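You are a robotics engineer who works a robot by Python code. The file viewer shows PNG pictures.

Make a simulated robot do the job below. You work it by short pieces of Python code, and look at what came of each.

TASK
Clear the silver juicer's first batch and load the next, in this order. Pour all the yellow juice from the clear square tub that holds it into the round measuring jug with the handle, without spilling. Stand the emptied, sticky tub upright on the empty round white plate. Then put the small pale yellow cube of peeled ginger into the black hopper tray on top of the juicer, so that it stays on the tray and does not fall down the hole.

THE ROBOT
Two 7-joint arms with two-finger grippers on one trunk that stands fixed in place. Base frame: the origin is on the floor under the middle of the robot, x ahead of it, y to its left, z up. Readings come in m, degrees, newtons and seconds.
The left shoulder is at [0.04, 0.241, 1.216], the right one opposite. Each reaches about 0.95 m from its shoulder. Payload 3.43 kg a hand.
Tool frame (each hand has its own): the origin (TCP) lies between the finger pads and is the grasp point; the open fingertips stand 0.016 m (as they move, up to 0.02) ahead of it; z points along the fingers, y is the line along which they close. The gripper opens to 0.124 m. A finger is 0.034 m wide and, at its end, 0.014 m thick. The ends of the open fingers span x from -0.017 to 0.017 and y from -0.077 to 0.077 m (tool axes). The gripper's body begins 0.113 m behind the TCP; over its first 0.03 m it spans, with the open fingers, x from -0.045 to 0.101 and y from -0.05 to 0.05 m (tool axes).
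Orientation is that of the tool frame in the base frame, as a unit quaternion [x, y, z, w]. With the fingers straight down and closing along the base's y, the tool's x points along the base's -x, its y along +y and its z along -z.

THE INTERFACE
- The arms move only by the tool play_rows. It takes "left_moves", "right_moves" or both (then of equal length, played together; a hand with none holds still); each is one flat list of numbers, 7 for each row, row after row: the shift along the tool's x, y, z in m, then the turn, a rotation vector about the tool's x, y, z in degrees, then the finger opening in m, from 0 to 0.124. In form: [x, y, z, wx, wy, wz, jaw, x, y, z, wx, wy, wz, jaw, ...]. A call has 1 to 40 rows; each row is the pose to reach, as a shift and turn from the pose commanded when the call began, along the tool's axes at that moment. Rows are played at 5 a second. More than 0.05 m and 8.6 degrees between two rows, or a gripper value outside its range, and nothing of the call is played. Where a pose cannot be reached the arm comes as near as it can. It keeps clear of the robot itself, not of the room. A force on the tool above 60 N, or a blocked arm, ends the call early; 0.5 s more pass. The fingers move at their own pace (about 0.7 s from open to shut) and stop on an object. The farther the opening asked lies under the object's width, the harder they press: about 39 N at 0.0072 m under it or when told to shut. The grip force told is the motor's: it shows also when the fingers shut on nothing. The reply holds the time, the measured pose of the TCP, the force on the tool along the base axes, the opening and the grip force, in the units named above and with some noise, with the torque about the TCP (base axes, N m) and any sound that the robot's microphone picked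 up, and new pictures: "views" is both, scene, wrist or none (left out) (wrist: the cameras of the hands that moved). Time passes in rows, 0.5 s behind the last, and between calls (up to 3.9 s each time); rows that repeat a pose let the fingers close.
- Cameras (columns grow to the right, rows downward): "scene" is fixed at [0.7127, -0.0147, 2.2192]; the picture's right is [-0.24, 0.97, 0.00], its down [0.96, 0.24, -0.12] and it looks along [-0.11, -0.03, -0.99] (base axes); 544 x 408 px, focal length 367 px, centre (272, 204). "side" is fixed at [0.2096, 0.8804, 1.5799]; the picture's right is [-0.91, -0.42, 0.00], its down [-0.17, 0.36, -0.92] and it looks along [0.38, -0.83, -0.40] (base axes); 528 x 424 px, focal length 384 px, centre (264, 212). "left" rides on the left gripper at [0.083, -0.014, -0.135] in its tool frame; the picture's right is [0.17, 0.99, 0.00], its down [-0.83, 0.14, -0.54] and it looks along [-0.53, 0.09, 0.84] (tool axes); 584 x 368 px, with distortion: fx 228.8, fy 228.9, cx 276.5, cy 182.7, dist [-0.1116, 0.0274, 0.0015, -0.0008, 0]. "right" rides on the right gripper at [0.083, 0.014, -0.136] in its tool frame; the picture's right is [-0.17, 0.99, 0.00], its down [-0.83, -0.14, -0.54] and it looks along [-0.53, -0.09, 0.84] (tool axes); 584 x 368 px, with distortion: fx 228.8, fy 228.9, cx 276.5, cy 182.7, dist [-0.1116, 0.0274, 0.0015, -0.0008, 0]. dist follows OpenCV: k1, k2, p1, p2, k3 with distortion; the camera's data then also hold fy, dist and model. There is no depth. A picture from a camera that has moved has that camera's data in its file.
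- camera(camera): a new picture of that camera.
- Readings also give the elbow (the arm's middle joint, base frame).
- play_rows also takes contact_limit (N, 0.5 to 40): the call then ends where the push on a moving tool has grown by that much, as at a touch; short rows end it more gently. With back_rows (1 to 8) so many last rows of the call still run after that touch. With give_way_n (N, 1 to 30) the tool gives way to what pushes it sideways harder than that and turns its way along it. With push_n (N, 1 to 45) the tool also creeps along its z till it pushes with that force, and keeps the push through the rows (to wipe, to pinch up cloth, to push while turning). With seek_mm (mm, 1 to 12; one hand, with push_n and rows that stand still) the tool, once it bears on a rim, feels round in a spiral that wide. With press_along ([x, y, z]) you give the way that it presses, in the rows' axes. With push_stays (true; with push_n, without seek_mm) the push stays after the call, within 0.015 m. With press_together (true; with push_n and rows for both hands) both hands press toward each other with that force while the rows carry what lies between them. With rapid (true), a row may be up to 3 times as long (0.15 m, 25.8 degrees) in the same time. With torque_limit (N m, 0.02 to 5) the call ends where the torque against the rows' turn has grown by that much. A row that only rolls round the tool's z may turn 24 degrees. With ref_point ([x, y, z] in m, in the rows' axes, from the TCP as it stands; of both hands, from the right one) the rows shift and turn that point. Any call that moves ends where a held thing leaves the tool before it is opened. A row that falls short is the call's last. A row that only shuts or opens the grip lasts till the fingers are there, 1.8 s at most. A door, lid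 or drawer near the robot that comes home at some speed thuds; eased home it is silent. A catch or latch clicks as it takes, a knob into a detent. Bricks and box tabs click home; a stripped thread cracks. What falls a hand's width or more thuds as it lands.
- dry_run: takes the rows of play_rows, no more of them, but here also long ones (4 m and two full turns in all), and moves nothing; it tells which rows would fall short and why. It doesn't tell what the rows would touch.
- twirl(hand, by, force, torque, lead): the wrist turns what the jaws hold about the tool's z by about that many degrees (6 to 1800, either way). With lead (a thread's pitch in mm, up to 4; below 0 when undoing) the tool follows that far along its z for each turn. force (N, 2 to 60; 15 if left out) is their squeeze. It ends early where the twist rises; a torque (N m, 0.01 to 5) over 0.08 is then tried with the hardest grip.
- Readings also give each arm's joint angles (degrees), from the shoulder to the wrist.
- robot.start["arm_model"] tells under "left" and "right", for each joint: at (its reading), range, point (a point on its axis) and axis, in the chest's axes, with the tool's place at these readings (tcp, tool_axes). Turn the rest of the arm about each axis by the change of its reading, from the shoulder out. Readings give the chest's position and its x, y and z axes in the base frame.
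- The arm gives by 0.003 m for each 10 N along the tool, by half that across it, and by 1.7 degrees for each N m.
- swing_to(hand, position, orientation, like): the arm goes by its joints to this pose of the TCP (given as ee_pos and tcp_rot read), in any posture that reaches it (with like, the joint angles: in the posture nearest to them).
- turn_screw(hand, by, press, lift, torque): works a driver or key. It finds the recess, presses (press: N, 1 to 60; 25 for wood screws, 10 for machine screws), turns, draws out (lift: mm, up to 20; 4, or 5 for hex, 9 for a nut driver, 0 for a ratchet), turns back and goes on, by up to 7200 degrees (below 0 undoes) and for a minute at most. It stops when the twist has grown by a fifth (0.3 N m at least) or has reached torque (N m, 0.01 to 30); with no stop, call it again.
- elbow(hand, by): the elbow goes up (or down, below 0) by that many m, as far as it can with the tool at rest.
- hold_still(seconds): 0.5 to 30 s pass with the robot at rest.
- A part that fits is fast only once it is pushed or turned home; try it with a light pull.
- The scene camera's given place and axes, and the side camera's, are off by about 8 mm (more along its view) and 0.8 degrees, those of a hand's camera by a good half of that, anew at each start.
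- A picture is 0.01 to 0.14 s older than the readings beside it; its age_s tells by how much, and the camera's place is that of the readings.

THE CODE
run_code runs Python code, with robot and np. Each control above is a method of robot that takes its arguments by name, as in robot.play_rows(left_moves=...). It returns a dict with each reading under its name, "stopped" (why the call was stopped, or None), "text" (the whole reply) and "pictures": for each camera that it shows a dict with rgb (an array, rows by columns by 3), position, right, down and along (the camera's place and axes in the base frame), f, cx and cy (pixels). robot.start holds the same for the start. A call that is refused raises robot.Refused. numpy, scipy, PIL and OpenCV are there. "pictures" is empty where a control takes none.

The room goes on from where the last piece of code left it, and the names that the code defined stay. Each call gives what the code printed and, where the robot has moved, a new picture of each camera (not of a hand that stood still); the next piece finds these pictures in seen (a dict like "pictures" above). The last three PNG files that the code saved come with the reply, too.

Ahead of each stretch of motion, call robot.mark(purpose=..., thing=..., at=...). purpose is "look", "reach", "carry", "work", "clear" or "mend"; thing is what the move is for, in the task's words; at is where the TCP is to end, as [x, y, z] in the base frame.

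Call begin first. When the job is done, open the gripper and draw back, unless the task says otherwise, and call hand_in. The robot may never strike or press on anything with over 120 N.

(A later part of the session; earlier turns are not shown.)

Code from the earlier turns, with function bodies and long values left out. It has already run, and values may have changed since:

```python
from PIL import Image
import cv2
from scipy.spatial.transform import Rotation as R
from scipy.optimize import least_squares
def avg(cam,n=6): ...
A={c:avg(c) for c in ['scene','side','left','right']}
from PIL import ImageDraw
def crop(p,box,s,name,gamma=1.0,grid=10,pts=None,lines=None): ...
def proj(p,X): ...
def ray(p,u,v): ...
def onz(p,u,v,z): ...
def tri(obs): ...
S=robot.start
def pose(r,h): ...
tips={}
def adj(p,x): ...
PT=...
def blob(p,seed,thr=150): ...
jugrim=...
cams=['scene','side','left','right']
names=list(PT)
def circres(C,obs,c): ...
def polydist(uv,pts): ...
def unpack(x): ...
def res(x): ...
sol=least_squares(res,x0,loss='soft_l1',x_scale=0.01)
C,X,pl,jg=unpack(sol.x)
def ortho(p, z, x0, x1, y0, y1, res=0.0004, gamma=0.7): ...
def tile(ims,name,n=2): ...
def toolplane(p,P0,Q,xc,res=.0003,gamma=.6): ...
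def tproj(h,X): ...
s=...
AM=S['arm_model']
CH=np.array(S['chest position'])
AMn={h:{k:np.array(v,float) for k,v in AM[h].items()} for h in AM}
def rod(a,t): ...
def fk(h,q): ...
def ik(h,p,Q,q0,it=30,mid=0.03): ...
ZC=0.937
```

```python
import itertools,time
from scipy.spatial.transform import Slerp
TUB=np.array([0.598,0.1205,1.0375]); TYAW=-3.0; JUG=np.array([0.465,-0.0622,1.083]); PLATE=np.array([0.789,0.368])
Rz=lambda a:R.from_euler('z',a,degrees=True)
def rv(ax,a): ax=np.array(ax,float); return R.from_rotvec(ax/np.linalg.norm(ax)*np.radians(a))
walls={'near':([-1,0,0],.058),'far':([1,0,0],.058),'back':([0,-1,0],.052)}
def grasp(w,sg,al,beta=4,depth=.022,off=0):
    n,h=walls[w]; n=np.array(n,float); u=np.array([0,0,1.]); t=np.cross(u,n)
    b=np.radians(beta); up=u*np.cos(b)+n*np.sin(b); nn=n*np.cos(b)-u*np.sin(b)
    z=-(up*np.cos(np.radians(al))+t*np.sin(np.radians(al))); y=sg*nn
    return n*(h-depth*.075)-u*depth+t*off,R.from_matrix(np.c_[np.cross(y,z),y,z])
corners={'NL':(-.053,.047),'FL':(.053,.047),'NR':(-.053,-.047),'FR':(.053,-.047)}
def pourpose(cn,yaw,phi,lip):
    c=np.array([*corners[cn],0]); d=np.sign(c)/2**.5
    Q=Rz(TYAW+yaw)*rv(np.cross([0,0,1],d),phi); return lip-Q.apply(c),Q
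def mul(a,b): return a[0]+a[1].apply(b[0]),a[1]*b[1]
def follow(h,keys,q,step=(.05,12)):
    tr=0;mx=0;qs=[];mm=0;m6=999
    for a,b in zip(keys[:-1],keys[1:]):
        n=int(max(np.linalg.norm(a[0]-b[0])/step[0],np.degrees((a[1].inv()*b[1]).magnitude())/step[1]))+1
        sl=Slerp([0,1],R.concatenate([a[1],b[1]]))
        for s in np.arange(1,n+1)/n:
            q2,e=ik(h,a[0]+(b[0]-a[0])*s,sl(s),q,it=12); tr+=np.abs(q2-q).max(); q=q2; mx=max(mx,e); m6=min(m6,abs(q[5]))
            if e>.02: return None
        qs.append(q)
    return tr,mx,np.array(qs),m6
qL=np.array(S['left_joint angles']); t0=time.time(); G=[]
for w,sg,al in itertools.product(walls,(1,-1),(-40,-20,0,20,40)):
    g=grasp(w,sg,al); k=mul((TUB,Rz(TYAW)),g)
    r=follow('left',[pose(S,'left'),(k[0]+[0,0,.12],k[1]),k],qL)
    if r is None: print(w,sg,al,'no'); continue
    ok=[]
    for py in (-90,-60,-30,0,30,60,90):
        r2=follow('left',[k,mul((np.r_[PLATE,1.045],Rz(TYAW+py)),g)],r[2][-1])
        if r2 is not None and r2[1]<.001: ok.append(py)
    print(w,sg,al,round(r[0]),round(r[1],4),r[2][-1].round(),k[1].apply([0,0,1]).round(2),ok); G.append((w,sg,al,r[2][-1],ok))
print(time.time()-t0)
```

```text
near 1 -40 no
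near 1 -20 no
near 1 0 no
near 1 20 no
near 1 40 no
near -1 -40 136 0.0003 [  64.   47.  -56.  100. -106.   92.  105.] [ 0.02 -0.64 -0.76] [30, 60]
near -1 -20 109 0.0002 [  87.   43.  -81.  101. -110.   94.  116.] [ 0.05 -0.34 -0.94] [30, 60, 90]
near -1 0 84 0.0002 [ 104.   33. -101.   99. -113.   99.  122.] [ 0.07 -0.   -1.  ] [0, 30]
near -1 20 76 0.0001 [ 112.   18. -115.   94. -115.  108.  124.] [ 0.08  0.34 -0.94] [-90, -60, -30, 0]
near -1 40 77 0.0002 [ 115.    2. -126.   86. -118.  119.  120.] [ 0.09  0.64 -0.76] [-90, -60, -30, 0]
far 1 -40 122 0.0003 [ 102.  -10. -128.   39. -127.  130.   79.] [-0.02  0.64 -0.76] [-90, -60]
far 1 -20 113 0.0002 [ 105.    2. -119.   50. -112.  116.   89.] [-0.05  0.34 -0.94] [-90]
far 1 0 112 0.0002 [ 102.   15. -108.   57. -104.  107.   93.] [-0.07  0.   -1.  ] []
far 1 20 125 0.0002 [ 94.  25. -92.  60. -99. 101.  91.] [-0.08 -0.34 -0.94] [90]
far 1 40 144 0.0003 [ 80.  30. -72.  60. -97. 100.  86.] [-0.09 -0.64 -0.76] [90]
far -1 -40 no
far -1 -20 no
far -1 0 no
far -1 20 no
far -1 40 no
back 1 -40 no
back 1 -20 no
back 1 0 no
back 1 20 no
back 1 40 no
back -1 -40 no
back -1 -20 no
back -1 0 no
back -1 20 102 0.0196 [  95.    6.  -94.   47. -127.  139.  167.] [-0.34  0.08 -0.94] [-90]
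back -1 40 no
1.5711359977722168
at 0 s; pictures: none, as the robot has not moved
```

```python
rng=np.random.default_rng(0)
def allik(h,p,Q,n=14):
    lo,hi=AMn[h]['range'].T; out=[]
    for i in range(n):
        q=np.r_[75,35,-65,80,rng.uniform(-150,150,3)]
        for k in range(4): q,e=ik(h,p,Q,q,it=25,mid=.1)
        if e<1e-3 and not any(np.abs(q-o)[4:].max()<70 for o in out): out.append(q)
    return out
def margin(h,qs):
    lo,hi=AMn[h]['range'].T; return np.minimum(qs-lo,hi-qs).min()
LIP=JUG+[0,0,.03]; Rs=[]; t0=time.time()
for w,sg,al in itertools.product(walls,(1,-1),(-35,-20,0,20,35)):
    g=grasp(w,sg,al); k=mul((TUB,Rz(TYAW)),g)
    for q0 in allik('left',*k):
        for cn in corners:
            for yaw in (-90,-60,-30,0,30,60,90):
                keys=[k,(k[0]+[0,0,.14],k[1])]+[mul(pourpose(cn,yaw,ph,LIP),g) for ph in (35,75,115)]
                r=follow('left',keys,q0,step=(.08,20))
                if r is None or r[1]>.001: continue
                best=None
                for py in (-90,-60,-30,0,30,60,90):
                    r2=follow('left',[keys[2],mul((np.r_[PLATE,1.045],Rz(TYAW+py)),g)],r[2][1],step=(.1,25))
                    if r2 is not None and r2[1]<.001 and (best is None or r2[0]<best[0]): best=(r2[0],py,r2[2][-1])
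                if best is None: continue
                Rs.append((r[0]*1.5+best[0]+np.abs(q0-qL).max(),w,sg,al,cn,yaw,best[1],round(margin('left',np.r_[r[2],[best[2]],[q0]])),round(r[3]),q0.round(),r[2][-1].round(),keys[-1][1].apply([0,0,1]).round(2),keys[-1][1].apply([1,0,0]).round(2)))
    if time.time()-t0>200: print('cut',w,sg,al);break
Rs.sort(key=lambda r:r[0])
for r in [r for r in Rs if r[7]>=12][:60]: print(round(r[0]),*r[1:])
```

```text
20 NL -90 -30 28 76 [ 115.   17. -119.   94. -110.  103.  125.] [ 60.  31. -64.  91. -38.  80.  33.] [-0.5  -0.84  0.22] [ 0.45 -0.47 -0.76]
307 near -1 -20 FL 0 60 19 74 [  94.   44.  -91.  101. -103.   87.  117.] [ 50.  28. -52.  93. -25.  77. 125.] [-0.38 -0.73  0.57] [-0.88  0.08 -0.47]
311 near -1 35 NL -60 -30 15 20 [ 114.    7. -123.   89. -118.  117.  121.] [ 54.  46. -60. 128. -85.  20. 110.] [ 0.15 -0.99  0.01] [ 0.6   0.08 -0.79]
318 far 1 20 FL 0 90 17 86 [ 97.  25. -99.  60. -92.  97.  91.] [ 52.  11. -61.  68. -28.  94. 108.] [-0.41 -0.63  0.66] [-0.89  0.12 -0.44]
318 near -1 -20 NL -60 30 39 75 [  94.   44.  -91.  101. -103.   87.  117.] [ 39.  16. -48.  85. -38.  87.  12.] [-0.41 -0.63  0.66] [ 0.47 -0.76 -0.44]
319 back 1 -20 FL 0 0 31 91 [ 108.   23. -108.   98. -121.   88.   47.] [ 73.  17. -61.  66. -50. 100.  29.] [-0.59 -0.8   0.13] [ 0.48 -0.48 -0.73]
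328 near -1 -35 FL 0 60 21 45 [ 101.   49. -105.  101.  -77.   65.  109.] [ 47.  34. -57. 104.  -2.  58. 115.] [-0.14 -0.72  0.68] [-0.94 -0.11 -0.31]
329 near -1 20 NL -60 -30 22 35 [ 115.   17. -119.   94. -110.  103.  125.] [ 40.  37. -48. 118. -54.  35.  63.] [-0.01 -0.98  0.22] [ 0.62 -0.18 -0.76]
333 near -1 0 NL -60 0 30 54 [ 112.   30. -113.   99. -102.   89.  125.] [ 37.  27. -47. 103. -37.  59.  31.] [-0.23 -0.86  0.47] [ 0.58 -0.5  -0.64]
333 far 1 -20 NL -90 -90 20 92 [ 104.    3. -117.   50. -114.  117.   89.] [ 74.  15. -61.  62. -51. 102.  28.] [-0.59 -0.8   0.13] [ 0.48 -0.48 -0.73]
340 near -1 0 NL -90 0 30 90 [ 112.   30. -113.   99. -102.   89.  125.] [ 60.  21. -69.  76. -34. 104.  13.] [-0.62 -0.63  0.47] [ 0.25 -0.73 -0.64]
345 back 1 -35 FL -30 0 16 86 [ 110.   25. -113.  111. -139.   83.   64.] [ 91.  -0. -88.  34. -64. 148. -11.] [-0.83 -0.55 -0.06] [ 0.41 -0.53 -0.74]
353 back 1 -35 FL 30 30 24 48 [ 110.   25. -113.  111. -139.   83.   64.] [ 60.  36. -47. 111. -78.  48.  91.] [ 0.06 -1.   -0.06] [ 0.67  0.08 -0.74]
358 near -1 -35 NL -60 30 33 73 [ 101.   49. -105.  101.  -77.   65.  109.] [ 47.  10. -59.  71. -33. 110.  -9.] [-0.52 -0.41  0.75] [ 0.35 -0.9  -0.26]
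365 far 1 20 NL -60 90 18 93 [ 97.  25. -99.  60. -92.  97.  91.] [ 58.  11. -50.  63. -40. 103.  13.] [-0.51 -0.64  0.57] [ 0.43 -0.77 -0.47]
365 far 1 -35 NL -60 -60 12 49 [ 102.   -7. -124.   43. -125.  127.   82.] [ 61.  35. -47. 108. -77.  49.  89.] [ 0.06 -1.   -0.06] [ 0.67  0.08 -0.74]
365 far 1 -35 NL -90 -90 12 85 [ 102.   -7. -124.   43. -125.  127.   82.] [ 73.  21. -57.  75. -59.  88.  45.] [-0.45 -0.89 -0.06] [ 0.62 -0.26 -0.74]
367 far 1 -20 NL -60 -90 20 57 [ 104.    3. -117.   50. -114.  117.   89.] [ 56.  29. -44.  98. -59.  57.  63.] [-0.11 -0.98  0.13] [ 0.66 -0.18 -0.73]
369 near -1 -20 NL -90 30 32 94 [  94.   44.  -91.  101. -103.   87.  117.] [ 58.   9. -71.  61. -40. 132.  -5.] [-0.67 -0.34  0.66] [ 0.02 -0.9  -0.44]
378 far 1 -35 FL 30 -60 12 115 [ 102.   -7. -124.   43. -125.  127.   82.] [ 74.  11. -68.  56. -61. 116.  95.] [-0.7  -0.71  0.01] [-0.44  0.42 -0.79]
379 back 1 -20 NL -90 -30 35 73 [ 108.   23. -108.   98. -121.   88.   47.] [ 49.  25. -50.  90. -28.  77. -54.] [-0.38 -0.73  0.57] [ 0.88 -0.08  0.47]
388 back 1 -35 NL -90 -30 25 52 [ 110.   25. -113.  111. -139.   83.   64.] [ 37.  25. -43. 102. -21.  57. -50.] [-0.14 -0.72  0.68] [0.94 0.11 0.31]
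388 back 1 -35 NL -60 0 15 8 [ 110.   25. -113.  111. -139.   83.   64.] [  47.   40.  -70.  123. -107.  -39.   69.] [ 0.24 -0.7   0.68] [0.76 0.57 0.31]
389 near -1 -35 NL -30 30 33 41 [ 101.   49. -105.  101.  -77.   65.  109.] [ 29.  10. -41.  90. -38.  77.  -4.] [-0.24 -0.62  0.75] [ 0.75 -0.61 -0.26]
390 far 1 20 NL -30 90 18 51 [ 97.  25. -99.  60. -92.  97.  91.] [ 37.  18. -32.  96. -46.  61.  29.] [-0.12 -0.81  0.57] [ 0.76 -0.45 -0.47]
391 near -1 -20 NL -30 60 26 31 [  94.   44.  -91.  101. -103.   87.  117.] [ 19.  11. -33. 104. -50.  57.  18.] [-0.04 -0.75  0.66] [ 0.79 -0.43 -0.44]
392 back 1 -20 NL -60 0 22 33 [ 108.   23. -108.   98. -121.   88.   47.] [ 26.  23. -31. 117. -47.  40. -36.] [ 0.04 -0.82  0.57] [0.8  0.37 0.47]
392 back 1 0 FL 0 -60 22 104 [ 106.   16. -109.   77. -105.  101.   23.] [ 74.   6. -69.  46. -47. 128.   6.] [-0.72 -0.58  0.38] [ 0.25 -0.73 -0.64]
394 back 1 0 NL -90 -60 22 94 [ 106.   16. -109.   77. -105.  101.   23.] [ 66.  21. -62.  74. -39. 105. -67.] [-0.65 -0.66  0.38] [ 0.7  -0.33  0.64]
398 near -1 0 NL -30 30 14 1 [ 112.   30. -113.   99. -102.   89.  125.] [  47.   39.  -73.  122. -114.  -25.  139.] [ 0.23 -0.85  0.47] [ 0.75 -0.15 -0.64]
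406 back 1 -20 FL 30 0 28 56 [ 108.   23. -108.   98. -121.   88.   47.] [ 54.  30. -44. 101. -60.  56.  64.] [-0.11 -0.98  0.13] [ 0.66 -0.18 -0.73]
411 near -1 -20 NR -90 30 14 7 [  94.   44.  -91.  101. -103.   87.  117.] [  42.   41.  -55.  125. -150.    7.   65.] [ 0.41 -0.89  0.22] [0.5  0.42 0.76]
413 far 1 -20 NL -30 -90 17 21 [ 104.    3. -117.   50. -114.  117.   89.] [  52.   43.  -50.  127. -124.   21.  145.] [ 0.39 -0.91  0.13] [ 0.66  0.18 -0.73]
417 near 1 -20 FL -30 60 33 83 [ 106.   42. -107.  101.  -91.   75.  -61.] [ 73.  14. -81.  58. -29. 131. -78.] [-0.69 -0.44  0.57] [ 0.72 -0.51  0.47]
420 far 1 20 NL 0 90 18 12 [ 97.  25. -99.  60. -92.  97.  91.] [  40.   39.  -53.  122. -128.  -20.  143.] [ 0.3  -0.76  0.57] [ 0.88 -0.01 -0.47]
420 far 1 -20 FL 30 -90 20 96 [ 104.    3. -117.   50. -114.  117.   89.] [ 63.  16. -59.  67. -52.  99. 106.] [-0.56 -0.8   0.22] [-0.61  0.22 -0.76]
422 back 1 0 NL -60 -60 22 57 [ 106.   16. -109.   77. -105.  101.   23.] [ 43.  30. -40. 106. -45.  59. -42.] [-0.24 -0.89  0.38] [0.76 0.07 0.64]
423 near 1 20 FL 0 0 26 112 [ 113.   18. -116.   94. -114.  106.  -56.] [ 81.  16. -77.  60. -53. 135. -90.] [-0.85 -0.5   0.13] [ 0.43 -0.53  0.73]
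431 near 1 -35 FL -30 60 40 98 [  68.   46.  -59.  101. -110.   95.  -73.] [ 52.  17. -51.  75. -30.  98. -47.] [-0.48 -0.56  0.68] [ 0.87 -0.38  0.31]
432 back 1 20 NL -90 -90 17 114 [ 102.    4. -113.   47. -102.  126.   -7.] [ 81.  14. -77.  56. -55. 137. -92.] [-0.85 -0.5   0.13] [ 0.43 -0.53  0.73]
449 near 1 0 FL 0 30 28 98 [ 101.   33.  -97.   99. -117.  103.  -59.] [ 62.  22. -56.  76. -42. 105. -63.] [-0.65 -0.66  0.38] [ 0.7  -0.33  0.64]
449 near 1 -20 FL 0 60 33 66 [ 106.   42. -107.  101.  -91.   75.  -61.] [ 53.  30. -56.  93. -21.  76. -59.] [-0.38 -0.73  0.57] [ 0.88 -0.08  0.47]
456 back 1 20 NL -60 -90 17 81 [ 102.    4. -113.   47. -102.  126.   -7.] [ 60.  30. -50.  93. -50.  81. -49.] [-0.49 -0.86  0.13] [ 0.64 -0.24  0.73]
462 near 1 35 FL 30 0 15 96 [ 114.    7. -122.   89. -119.  117.  -59.] [ 73.  29. -61.  87. -53.  96. -56.] [-0.63 -0.77 -0.06] [ 0.49 -0.46  0.74]
462 near -1 -35 NR -90 30 23 12 [ 101.   49. -105.  101.  -77.   65.  109.] [ 62.  47. -68. 121. -79.  12.   5.] [ 0.27 -0.96  0.01] [0.58 0.17 0.79]
467 near 1 20 NL -90 -30 27 77 [ 113.   18. -116.   94. -114.  106.  -56.] [  57.   30.  -60.   91.  -42.   81. -145.] [-0.5  -0.84  0.22] [-0.45  0.47  0.76]
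468 far -1 35 FL -30 90 29 102 [ 88.  30. -85.  61. -90.  96. -93.] [ 54.   6. -69.  61. -25. 109. -64.] [-0.46 -0.47  0.75] [ 0.86 -0.44  0.26]
476 near 1 -35 FL 0 60 25 63 [  68.   46.  -59.  101. -110.   95.  -73.] [ 28.  14. -26. 104. -47.  63. -31.] [-0.14 -0.72  0.68] [0.94 0.11 0.31]
480 back 1 -35 NR -90 0 12 12 [ 110.   25. -113.  111. -139.   83.   64.] [  36.   23.  -64.  104. -141.  -49.  -30.] [ 0.1  -0.65  0.75] [-0.95  0.15  0.26]
482 back 1 0 NL -30 -60 13 3 [ 106.   16. -109.   77. -105.  101.   23.] [  45.   43.  -56.  131. -132.   -3.   65.] [ 0.24 -0.89  0.38] [0.63 0.44 0.64]
482 near 1 0 NL -60 0 30 58 [ 101.   33.  -97.   99. -117.  103.  -59.] [  32.   22.  -39.  103.  -49.   63. -142.] [-0.23 -0.86  0.47] [-0.58  0.5   0.64]
483 near 1 35 NL -90 -30 23 65 [ 114.    7. -122.   89. -119.  117.  -59.] [  61.   37.  -61.  101.  -47.   66. -130.] [-0.37 -0.93  0.01] [-0.56  0.23  0.79]
483 far -1 35 FL 0 90 33 74 [ 88.  30. -85.  61. -90.  96. -93.] [ 36.  10. -47.  81. -28.  74. -60.] [-0.17 -0.64  0.75] [0.96 0.05 0.26]
at 0 s; pictures: none, as the robot has not moved
```

```python
def state(n=6):
    rs=[robot.camera(camera='side') for _ in range(n)]
    return rs
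rs=state(3); print(rs[0].keys()); print([r.get('left_ee_pos') for r in rs])
def torows(base,poses,jaw):
    jaw=np.broadcast_to(jaw,len(poses)); out=[]
    for (p,Q),j in zip(poses,jaw):
        out+=list(base[1].inv().apply(p-base[0]))+list(np.degrees((base[1].inv()*Q).as_rotvec()))+[j]
    return [float(v) for v in out]
def steps(base,poses):
    L=[base]+list(poses)
    return max(np.linalg.norm(a[0]-b[0]) for a,b in zip(L[:-1],L[1:])),max(np.degrees((a[1].inv()*b[1]).magnitude()) for a,b in zip(L[:-1],L[1:]))
def ease(n,k=.25):
    t=(np.arange(n)+.5)/n; v=np.minimum(1,np.minimum(t,1-t)/k); v=np.sin(v*np.pi/2); return np.cumsum(v)/v.sum()
def aim(az,pitch):
    a,p=np.radians([az,pitch]); z=np.array([np.cos(a)*np.cos(p),np.sin(a)*np.cos(p),-np.sin(p)]); y=np.array([np.sin(a),-np.cos(a),0])
    return R.from_matrix(np.c_[np.cross(y,z),y,z])
GIN=np.array([0.652,-0.138,0.946])
stand=(np.array([0.54,-0.36,1.16]),aim(29,35))
for nm,k in [('stand',stand),('gin',(GIN+[0,0,.015],aim(29,35))),('hop',(np.array([.895,-.098,1.245]),aim(10,35))),('hop',(np.array([.895,-.098,1.245]),aim(15,33)))]:
    print(nm,[q.round() for q in allik('right',*k)])
g=grasp('back',1,-20,beta=6,depth=.028); kg=mul((TUB,Rz(TYAW)),g); pre=(kg[0]-kg[1].apply([0,0,.085]),kg[1])
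print(kg[0],kg[1].as_matrix().round(2),pre[0],[q.round() for q in allik('left',*pre)])
```

```text
dict_keys(['stopped', 'text', 'taken', 'pictures'])
[None, None, None]
stand [array([  73.,   89.,  -58.,  121.,  109.,  -56., -160.]), array([  98.,   89.,  -83.,  121., -101.,   56.,  -10.]), array([  2., 124., -10., 121., 146., -16., 155.]), array([ 41.,  24.,  25., 121., 162., 164., -87.])]
gin [array([  92.,   49., -111.,  111.,   40.,  -39., -100.]), array([  58.,   49.,  -67.,  111., -156.,   56.,   24.]), array([  27.,  -23.,   18.,  111.,   44., -110.,  172.]), array([ 27., -23.,  18., 111., 153., 110., -80.])]
hop [array([ 102.,    7.,  -81.,   34.,   87.,  -63., -142.]), array([ 107.,    7., -100.,   34., -108.,   56.,    8.]), array([ 91., -17.,  28.,  33., 135.,  77., -32.])]
hop [array([ 109.,   10., -107.,   37.,  -95.,   48.,    5.]), array([ 89., -18.,  33.,  37., 137.,  77., -41.]), array([115., -22., 130.,  37., -85., -48., 156.])]
[0.5954 0.0707 1.0095] [[ 0.94 -0.05  0.35]
 [-0.08 -0.99  0.08]
 [ 0.34 -0.1  -0.93]] [0.5659 0.0639 1.0889] [array([ 104.,   24.,  -90.,  101.,  119., -113.,  -71.]), array([ 112.,   23., -101.,  101., -123.,  102.,   41.])]
at 0 s; pictures: none, as the robot has not moved
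```

```python
qR=np.array(S['right_joint angles'])
stand=(np.array([0.59,-0.35,1.15]),aim(8,40))
qLp,e=ik('left',*pre,[108,25,-97,101,-123,102,41]); print(qLp,e)
qRs,e=ik('right',*stand,[80,60,-75,110,-110,75,0]); print(qRs,e)
def jpath(h,qa,qb,pa,pb,ss):
    out=[]
    def F(q): x,Rm,_,_=fk(h,q); return x,R.from_matrix(Rm)
    a,b=F(qa),F(qb)
    for s in ss:
        x,Q=F(qa+(qb-qa)*s)
        out.append((x+(1-s)*(pa[0]-a[0])+s*(pb[0]-b[0]),Q*R.from_rotvec((1-s)*(a[1].inv()*pa[1]).as_rotvec()+s*(b[1].inv()*pb[1]).as_rotvec())))
    return out
N=30; ss=ease(N,.2)
PL=jpath('left',qL,qLp,pose(S,'left'),pre,ss); PR=jpath('right',qR,qRs,pose(S,'right'),stand,ss)
print(steps(pose(S,'left'),PL),steps(pose(S,'right'),PR))
for a,b in list(zip(PL,PR))[1::2]: print(a[0].round(3),a[1].apply([0,0,1]).round(2),a[1].apply([1,0,0]).round(2),'|',b[0].round(3),b[1].apply([0,0,1]).round(2),b[1].apply([1,0,0]).round(2))
lm=torows(pose(S,'left'),PL,np.linspace(.124,.044,N)); rm=torows(pose(S,'right'),PR,np.linspace(.124,.05,N))
print(robot.dry_run(left_moves=lm,right_moves=rm)['text'])
```

```text
[ 111.2226   23.3473  -99.8408  101.0029 -123.9773  102.5774   40.9446] 4.591901240766906e-05
[  88.7936   75.5519  -72.2059  121.2034 -134.9473   76.8806   20.2084] 9.865485811692978e-05
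(np.float64(0.02062955576727968), np.float64(7.569832949845001)) (np.float64(0.025719977906949198), np.float64(7.627101989646684))
[0.311 0.159 1.463] [ 0.01  0.01 -1.  ] [-1.    0.01 -0.01] | [ 0.409 -0.121  1.442] [ 0.01 -0.   -1.  ] [-0.99 -0.12 -0.01]
[0.335 0.161 1.446] [ 0.02  0.05 -1.  ] [-0.99  0.16 -0.01] | [ 0.433 -0.141  1.421] [ 0.04 -0.01 -1.  ] [-0.95 -0.3  -0.03]
[0.367 0.163 1.421] [ 0.04  0.1  -0.99] [-0.93  0.38 -0.  ] | [ 0.464 -0.167  1.391] [ 0.09 -0.02 -1.  ] [-0.84 -0.53 -0.06]
[0.398 0.164 1.394] [ 0.07  0.14 -0.99] [-0.81  0.58  0.03] | [ 0.494 -0.192  1.359] [ 0.14 -0.02 -0.99] [-0.68 -0.73 -0.08]
[0.427 0.163 1.366] [ 0.1   0.18 -0.98] [-0.65  0.76  0.08] | [ 0.521 -0.214  1.328] [ 0.2  -0.01 -0.98] [-0.47 -0.88 -0.09]
[0.454 0.16  1.338] [ 0.13  0.21 -0.97] [-0.44  0.89  0.13] | [ 0.544 -0.235  1.298] [ 0.27  0.   -0.96] [-0.23 -0.97 -0.07]
[0.479 0.155 1.308] [ 0.16  0.23 -0.96] [-0.21  0.96  0.19] | [ 0.564 -0.254  1.27 ] [ 0.33  0.02 -0.94] [ 0.01 -1.   -0.02]
[0.501 0.149 1.278] [ 0.19  0.24 -0.95] [0.04 0.97 0.25] | [ 0.579 -0.272  1.244] [ 0.4   0.03 -0.92] [ 0.23 -0.97  0.07]
[0.52  0.14  1.246] [ 0.22  0.24 -0.95] [0.29 0.91 0.3 ] | [ 0.591 -0.289  1.22 ] [ 0.47  0.05 -0.88] [ 0.43 -0.89  0.18]
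[0.536 0.128 1.215] [ 0.26  0.23 -0.94] [0.51 0.79 0.33] | [ 0.599 -0.304  1.199] [ 0.53  0.06 -0.84] [ 0.58 -0.75  0.31]
[0.549 0.115 1.182] [ 0.29  0.2  -0.94] [0.71 0.62 0.35] | [ 0.602 -0.319  1.182] [ 0.6   0.07 -0.8 ] [ 0.68 -0.58  0.45]
[0.558 0.099 1.15 ] [ 0.31  0.17 -0.93] [0.85 0.4  0.35] | [ 0.602 -0.332  1.168] [ 0.66  0.09 -0.75] [ 0.72 -0.37  0.59]
[0.564 0.082 1.119] [ 0.33  0.13 -0.93] [0.92 0.16 0.35] | [ 0.598 -0.342  1.157] [ 0.71  0.1  -0.7 ] [ 0.7  -0.15  0.7 ]
[0.566 0.069 1.097] [ 0.34  0.09 -0.93] [ 0.94 -0.02  0.34] | [ 0.592 -0.348  1.152] [ 0.75  0.1  -0.66] [0.66 0.03 0.75]
[0.566 0.064 1.089] [ 0.35  0.08 -0.93] [ 0.94 -0.08  0.34] | [ 0.59 -0.35  1.15] [ 0.76  0.11 -0.64] [0.64 0.09 0.77]
left hand would fall short: row 28, 29, 30 (row 28: joint 5, 7 at its end (1 is at the shoulder); short by 0.007 m and 183.0 degrees; another posture of the arm reaches the last pose)
right hand would fall short: row 28, 29, 30 (row 28: joint 5, 7 at its end (1 is at the shoulder); short by 0.002 m and 139.0 degrees; another posture of the arm reaches the last pose)
at 0 s; pictures: scene, side
```

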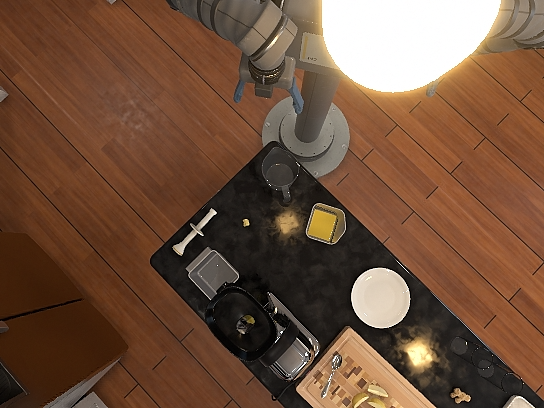

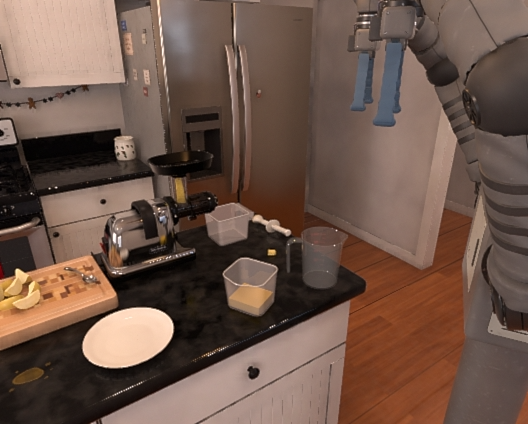

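```python
def torows(base,poses,jaw):
    jaw=np.broadcast_to(jaw,len(poses)); out=[]; last=np.zeros(3)
    for (p,Q),j in zip(poses,jaw):
        w=np.degrees((base[1].inv()*Q).as_rotvec()); n=np.linalg.norm(w)
        if n>1:
            w2=w*(n-360)/n
            if np.linalg.norm(w2-last)<np.linalg.norm(w-last): w=w2
        last=w; out+=list(base[1].inv().apply(p-base[0]))+list(w)+[j]
    return [float(v) for v in out]
lm=torows(pose(S,'left'),PL,np.linspace(.124,.044,N)); rm=torows(pose(S,'right'),PR,np.linspace(.124,.05,N))
print(robot.dry_run(left_moves=lm,right_moves=rm)['text'])
for yaw in (0,15):
  for py in (0,-20):
    pp=[mul(pourpose('FL',yaw,ph,LIP+[0,0,dz]),g) for ph,dz in ((15,.08),(40,.03),(60,0),(80,0),(100,0),(125,0))]
    pl_=mul((np.r_[PLATE,1.045],Rz(TYAW+py)),g)
    K=PL[2::3]+[kg,(kg[0]+[0,0,.16],kg[1])]+pp+pp[-2:0:-1]+[(pl_[0]+[0,0,.1],pl_[1]),pl_]
    print(yaw,py,robot.dry_run(left_moves=torows(pose(S,'left'),K,.04),right_moves=torows(pose(S,'right'),PR[2::3]+[stand]*(len(K)-10),.05))['text'])
K=PR[2::3]+[(GIN+[0,0,.015],aim(29,35)),(GIN+[0.05,0,.3],aim(20,35)),(np.array([.885,-.098,1.29]),aim(10,30)),(np.array([.895,-.098,1.245]),aim(10,35))]
print(robot.dry_run(right_moves=torows(pose(S,'right'),K,.04))['text'])
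```

```text
every row is in reach
0 0 every row is in reach
0 -20 every row is in reach
15 0 every row is in reach
15 -20 every row is in reach
every row is in reach
at 0 s; pictures: scene, side
```

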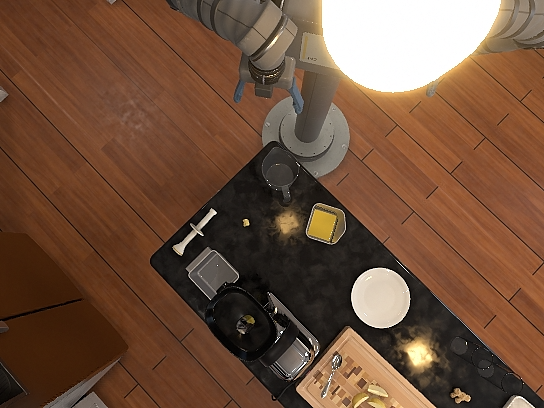

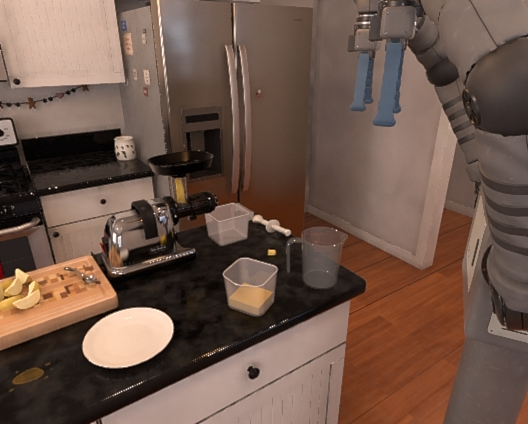

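```python
CMD={h:pose(S,h) for h in ['left','right']}; JAW={'left':.124,'right':.124}
def play(left=None,right=None,lj=None,rj=None,show=True,**kw):
    global last
    a={}
    for h,Pp,j in (('left',left,lj),('right',right,rj)):
        if Pp is not None: a[h+'_moves']=torows(CMD[h],Pp,JAW[h] if j is None else j)
    r=robot.play_rows(**a,**kw); last=r
    for h,Pp in (('left',left),('right',right)):
        if Pp is None: continue
        JAW[h]=a[h+'_moves'][-1]; m=pose(r,h)
        CMD[h]=Pp[-1] if not r['stopped'] else m
        if show: print(h,'t',r['t'],'stopped',r['stopped'],'pos',m[0],'err',(m[0]-Pp[-1][0]).round(4),np.degrees((m[1]*Pp[-1][1].inv()).as_rotvec()).round(2),'\n  F',r[h+'_wrist_force'],'T',r[h+'_ft_torque'],'w',r[h+'_width'],r[h+'_grip_force'],'q',r[h+'_joint angles'],'elbow',r[h+'_elbow'])
    return r
robot.mark(purpose='reach',thing='clear square tub of juice',at=[float(v) for v in kg[0]])
r=play(PL,PR,np.linspace(.124,.044,N),np.linspace(.124,.05,N)); print(r['text'])
```

```text
left t 6.7 stopped None pos [0.5669 0.0625 1.0897] err [ 0.001  -0.0014  0.0008] [0.1  0.07 0.12] 
  F [-0.1, -0.4, 0.2] T [-0.01, -0.01, -0.02] w 0.044 0.0 q [119.4, 21.0, -110.4, 100.8, -112.7, 91.0, 45.9] elbow [0.3517, 0.3476, 1.3779]
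right t 6.7 stopped None pos [ 0.59   -0.3518  1.149 ] err [-0.     -0.0018 -0.001 ] [ 0.1   0.22 -0.1 ] 
  F [0.1, 0.3, -0.5] T [-0.01, -0.02, -0.04] w 0.05 0.0 q [114.2, 75.9, -101.3, 120.8, -130.3, 68.8, 25.7] elbow [0.1512, -0.5902, 1.2585]
t: 6.7
left_ee_pos: [0.5669, 0.0625, 1.0897]
left_tcp_rot: [0.983, -0.034, 0.174, -0.048]
left_wrist_force: [-0.1, -0.4, 0.2]
left_ft_torque: [-0.01, -0.01, -0.02]
left_width: 0.044
left_grip_force: 0.0
left_joint angles: [119.4, 21.0, -110.4, 100.8, -112.7, 91.0, 45.9]
left_elbow: [0.3517, 0.3476, 1.3779]
right_ee_pos: [0.59, -0.3518, 1.149]
right_tcp_rot: [0.905, 0.062, 0.42, -0.03]
right_wrist_force: [0.1, 0.3, -0.5]
right_ft_torque: [-0.01, -0.02, -0.04]
right_width: 0.05
right_grip_force: 0.0
right_joint angles: [114.2, 75.9, -101.3, 120.8, -130.3, 68.8, 25.7]
right_elbow: [0.1512, -0.5902, 1.2585]
left joints allow a turn about the tool's z of: [220.0, -150.0]
right joints allow a turn about the tool's z of: [150.0, -210.0]
chest position: [0.0008, -0.0001, 1.2137]
chest axes: [[1.0, 0.0, 0.0], [0.0, 1.0, 0.0], [0.0, 0.0, 1.0]]
at 7 s; pictures: scene, right, left, side
```

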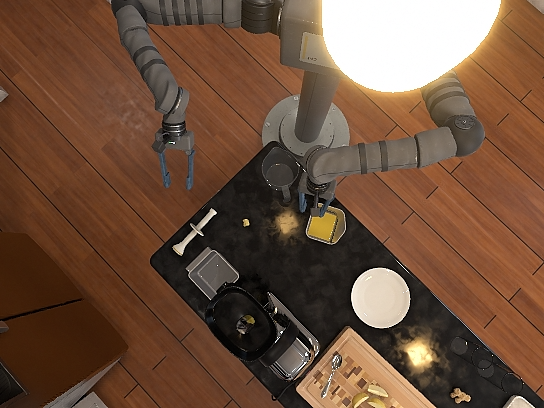

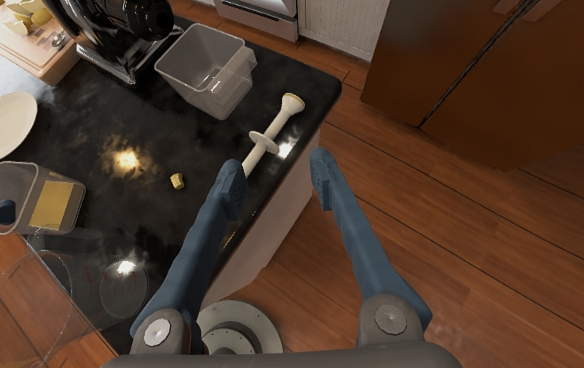

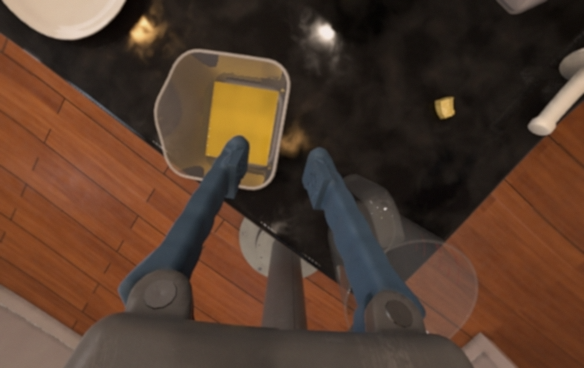

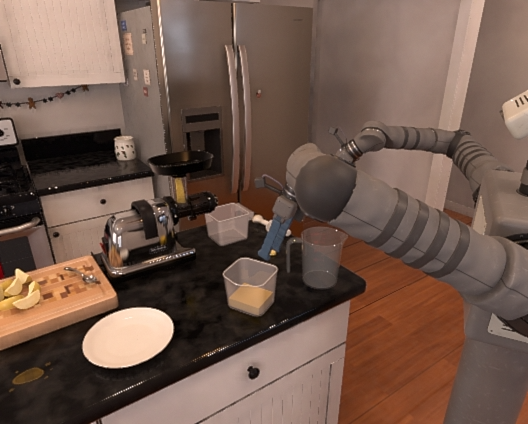

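```python
B={c:avg(c,5) for c in cams}; SB=last
def Mx(p):
    M=np.c_[p['right'],p['down'],p['along']]; U,_,V=np.linalg.svd(M); return U@V
def setcorr(x):
    return {c:np.r_[Mx(A[c]).T@x[6*i:6*i+3],Mx(A[c]).T@x[6*i+3:6*i+6]] for i,c in enumerate(cams)}
CORR=setcorr(sol.x)
def cal(c,p,corr=None):
    x=(corr or CORR)[c]; M=Mx(p); return adj(p,np.r_[M@x[:3],M@x[3:]])
def rrect(a,b,r,z,sp=0):
    pts=[]
    for k,(sx,sy) in enumerate([(1,1),(-1,1),(-1,-1),(1,-1)]):
        for t in np.linspace(0,np.pi/2,7)+k*np.pi/2: pts.append([sx*(a-r)+r*np.cos(t),sy*(b-r)+r*np.sin(t),z])
        if k==0 and sp:
            for x in np.linspace(a-r,r-a,13)[1:-1]: pts.append([x,b+sp*np.cos(x/(a-r)*np.pi/2)**2,z])
    return np.array(pts+pts[:1])
RIM=rrect(.058,.052,.018,0,.016); BASE=rrect(.051,.046,.014,-.1)
def circ(c,r): th=np.linspace(0,2*np.pi,61); return np.c_[c[0]+r*np.cos(th),c[1]+r*np.sin(th),th*0+c[2]]
def lines(p,T): return [proj(p,T[0]+T[1].apply(RIM)),proj(p,T[0]+T[1].apply(BASE)),proj(p,circ(JUG,.0587))]
T0=(TUB,Rz(TYAW))
p=cal('left',B['left']); crop(p,(140,30,350,220),6,'a.png',.7,lines=lines(p,T0),pts=proj(p,X))
crop(p,(320,60,584,350),4,'b.png',.7,lines=lines(p,T0),pts=proj(p,X))
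p=cal('right',B['right']); crop(p,(0,110,290,360),4,'c.png',.7,lines=lines(p,T0),pts=proj(p,X))
```

```text
at 7 s; pictures: a.png, b.png, c.png
```

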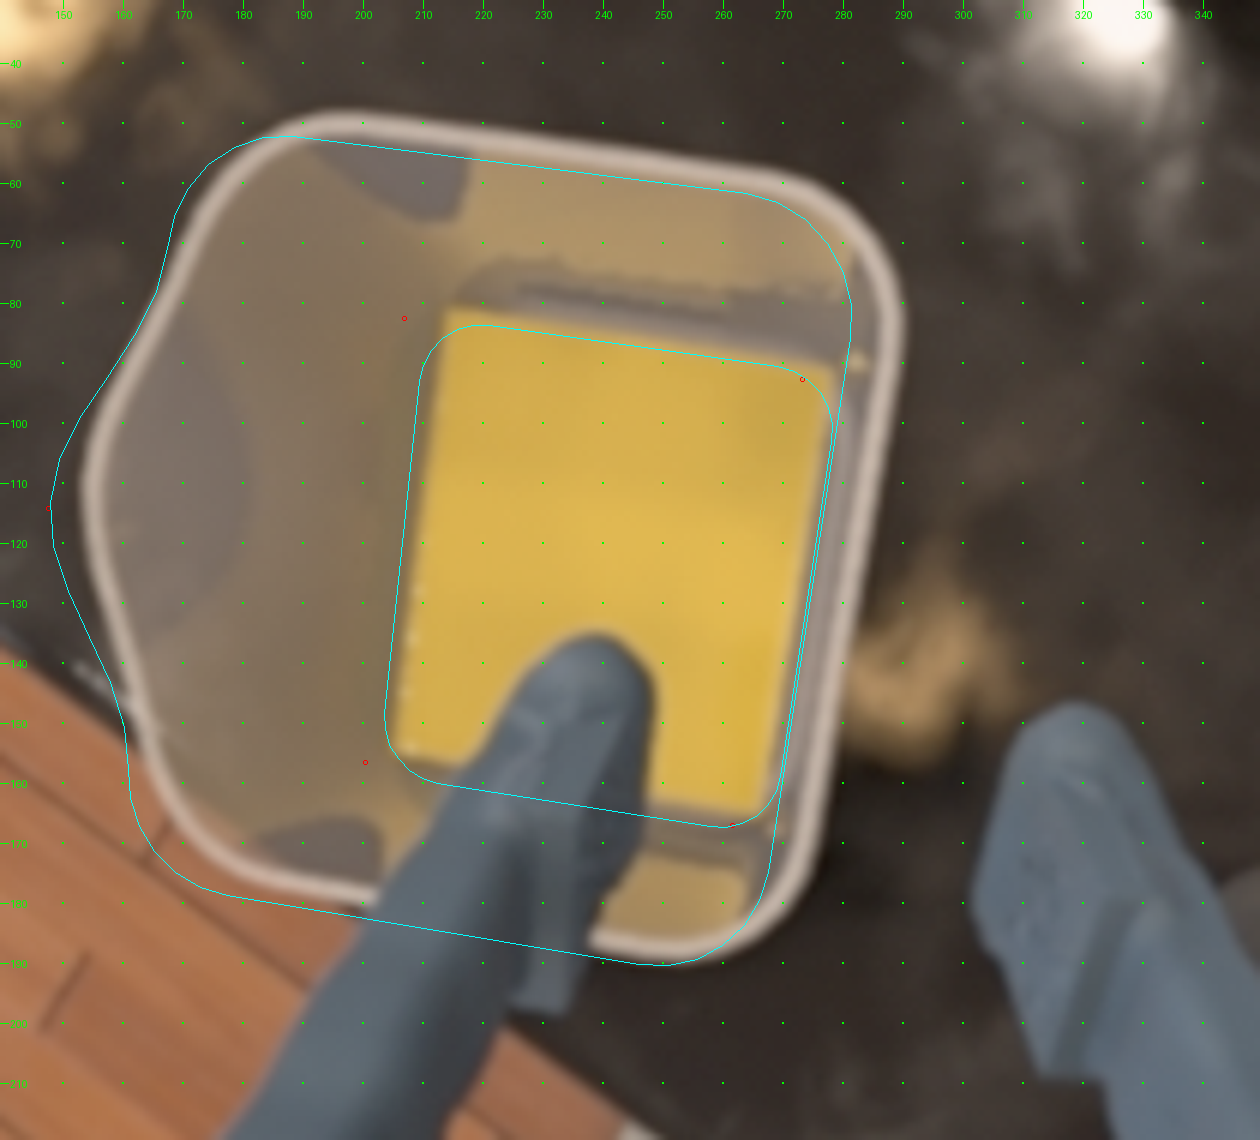

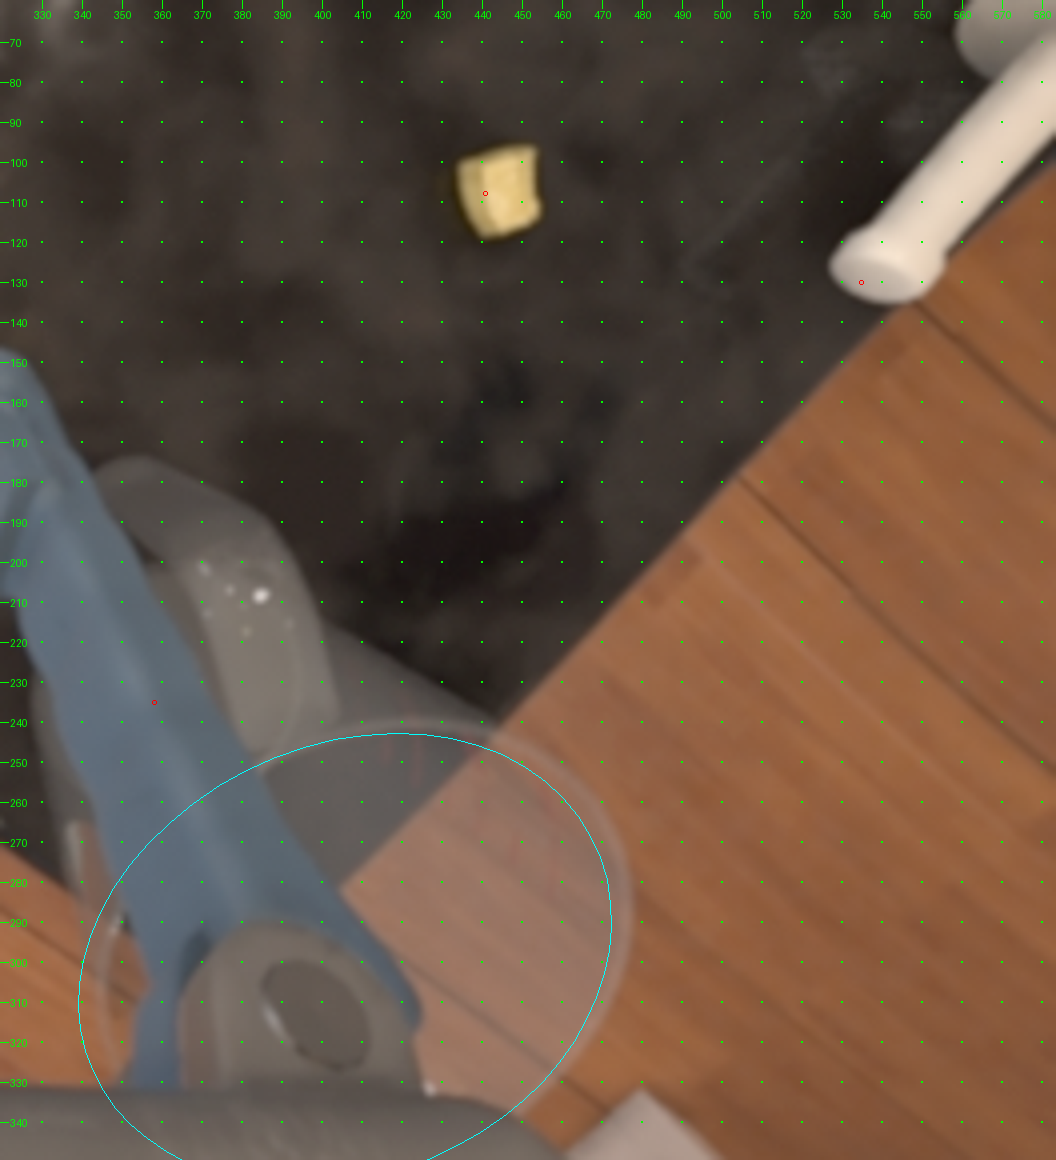

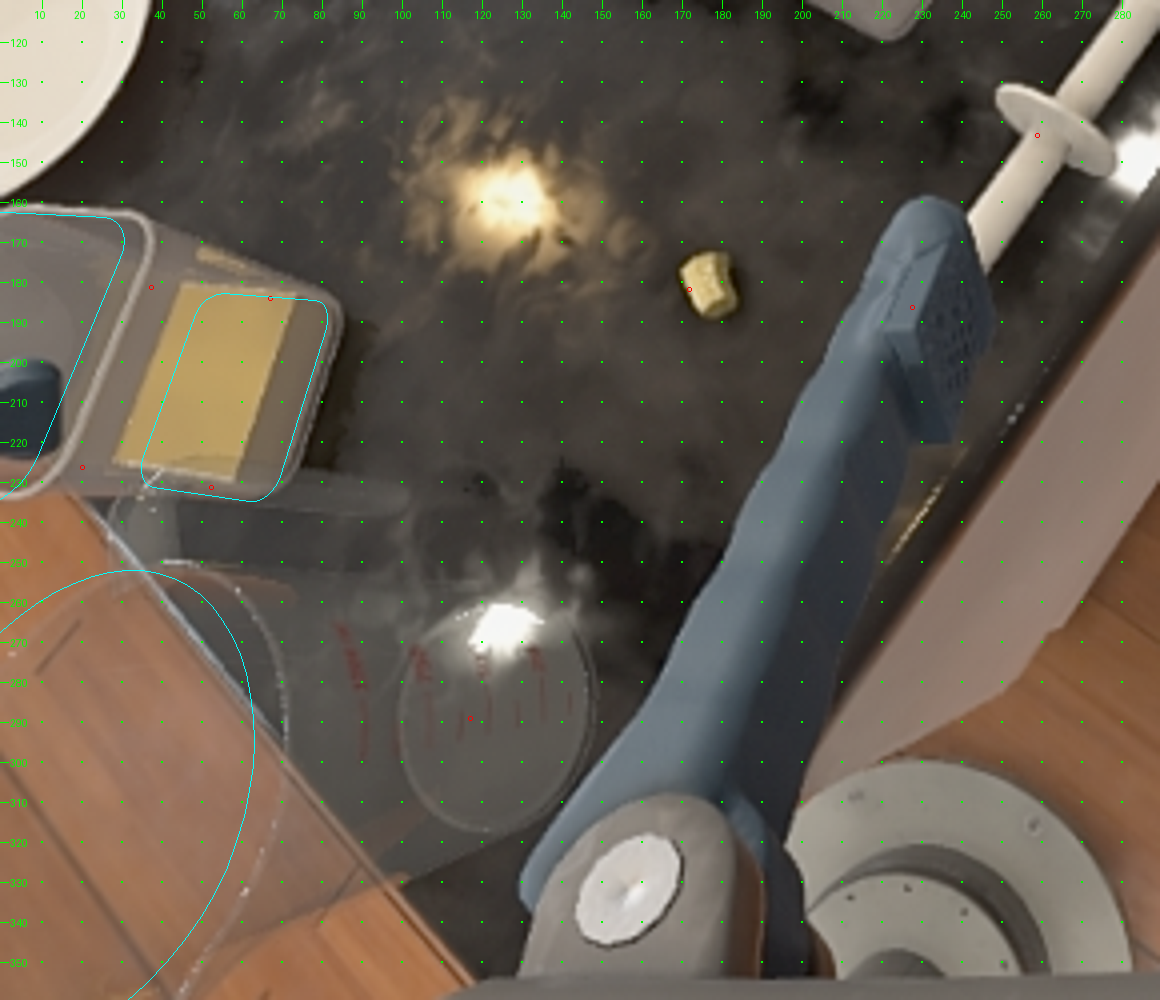

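```python
V={c:(c,A[c]) for c in cams}; V['L1']=('left',B['left']); V['R1']=('right',B['right'])
PT['ginger'].update(L1=(444.3,107),R1=(176.5,180.7))
PT['J1'].update(L1=(266.5,165)); PT['J2'].update(L1=(205.5,155),R1=(27.7,225)); PT['J3'].update(L1=(213.5,80.7),R1=(45,180.3)); PT['J4'].update(L1=(278.7,90.7))
PT['J2'].pop('left')
PT['jugb'].update(R1=(124,289)); PT['push'].update(L1=(538.5,129.5)); PT['disc'].update(R1=(263.3,141.8)); PT['tubspout'].update(L1=(154.7,111))
jugrim['L1']=np.array([(346,312),(348,292),(386,249.5),(402,242),(422,239.7),(445,243),(463,254),(474,272),(476.5,290),(471,310),(458,329.5)])
jugrim['R1']=np.array([(41,250),(59,257),(68,274),(71,293),(68.5,313),(61,332),(45,358)])
tips.update({('B'+h,s):pose(SB,h)[0]+pose(SB,h)[1].apply([0,s*(SB[h+'_width']/2+.007),0.02]) for h in ['left','right'] for s in (-1,1)})
def unpack(x):
    co=setcorr(x); return {v:cal(c,p,co) for v,(c,p) in V.items()},x[24:24+3*len(names)].reshape(-1,3),x[-8:-4],x[-4:]
sol=least_squares(res,sol.x,loss='soft_l1',x_scale=0.01)
C,X,pl,jg=unpack(sol.x); CORR=setcorr(sol.x)
for i,c in enumerate(cams): print(c,sol.x[6*i:6*i+3],np.degrees(sol.x[6*i+3:6*i+6]))
for n,a in zip(names,X): print(n,a,[ (c,*(proj(C[c],a)[0]-uv).round(1).tolist()) for c,uv in PT[n].items()])
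print('plate',pl,'jug',jg); print(circres(C,jugrim,jg).round(1))
cov=np.linalg.inv(sol.jac.T@sol.jac); print(np.sqrt(np.diag(cov))[24:30])
tile([ortho(C[c],X[-1][2],.51,.69,.03,.21,.0003) for c in ['scene','side','L1','R1']],'a.png')
tile([toolplane(C[c],*pose(SB,h),xc) for h,c in [('right','R1'),('left','L1')] for xc in (0.011,-0.011)],'b.png')
tile([ortho(C[c],X[0][2]+.008,.62,.69,-.175,-.105,.00015,1) for c in ['scene','side','L1','R1']],'c.png')
```

```text
scene [ 0.0017 -0.0092  0.0112] [-0.3507 -0.023  -0.35  ]
side [ 0.0062  0.0005 -0.0059] [ 0.031   0.2262 -0.036 ]
left [ 0.0028 -0.0006  0.0007] [ 0.2432 -0.2626  0.0193]
right [-0.0018 -0.0005 -0.0012] [-0.7064 -0.0108  0.724 ]
ginger [ 0.6543 -0.1419  0.9441] [('scene', 0.1, -0.2), ('side', -0.1, -0.2), ('right', 0.3, 0.1), ('L1', -0.0, -0.0), ('R1', 0.2, 0.1)]
J1 [0.5529 0.0806 0.9581] [('scene', 0.6, 0.2), ('side', 0.2, -0.0), ('right', -0.4, 0.1), ('L1', -0.0, 0.0)]
J2 [0.558  0.1597 0.9598] [('scene', -0.2, -0.0), ('side', -0.0, 0.1), ('right', 0.2, -0.0), ('L1', 0.1, -0.2), ('R1', -0.2, 0.3)]
J3 [0.6498 0.1552 0.9591] [('scene', -0.3, -0.0), ('side', -0.2, 0.2), ('left', -0.2, -0.1), ('L1', -0.0, 0.1), ('R1', -0.1, -0.0)]
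J4 [0.6443 0.0746 0.9604] [('scene', -0.2, -0.2), ('side', -0.3, 0.1), ('right', -0.1, 0.2), ('left', -0.1, 0.0), ('L1', -0.1, 0.2)]
jugb [ 0.465  -0.0664  0.9355] [('scene', -0.0, -0.4), ('side', -0.1, 0.3), ('right', -0.3, -0.2), ('left', -0.3, -0.3), ('R1', -0.3, -0.8)]
push [ 0.6403 -0.257   0.9669] [('scene', -0.0, -0.1), ('side', 0.2, 0.1), ('right', 0.2, 0.3), ('left', -0.1, -0.2), ('L1', -0.0, -0.1)]
disc [ 0.7185 -0.299   0.9599] [('scene', 0.5, 0.0), ('side', 0.0, -0.1), ('right', 0.2, 0.5), ('left', -0.1, 0.2), ('R1', 0.2, 0.3)]
spoutjug [ 0.4025 -0.0971  1.0798] [('scene', -0.4, -0.1), ('side', 0.1, -0.0), ('right', -0.0, -0.2), ('left', 0.2, 0.3)]
tubspout [0.6044 0.1866 1.0328] [('scene', -0.0, -0.2), ('side', -0.4, 0.3), ('right', 0.1, 0.0), ('left', -0.6, 0.5), ('L1', 0.0, 0.2)]
plate [0.7944 0.3665 0.9526 0.1006] jug [ 0.467  -0.0658  1.0805  0.0589]
[-0.4 -0.2 -0.1  0.1  0.   0.4 -0.1  0.1  0.   0.   0.1  0.1  0.  -0.2  0.3  0.2 -0.  -0.1 -0.2  0.2  0.  -0.2 -0.2  0.  -0.1  0.2  0.2 -0.1  0.
  0.5  0.4  0.8  0.4  0.   0.2  0.  -0.6 -0.4 -0.1  0.9 -0.  -0.  -0.2 -0.6 -0.3 -0.2  0.8  0.2  0.6 -0.4 -0.2 -0.1 -0.1  3.9]
[0.0009 0.0007 0.0018 0.0008 0.0008 0.0023]
at 7 s; pictures: a.png, b.png, c.png
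```

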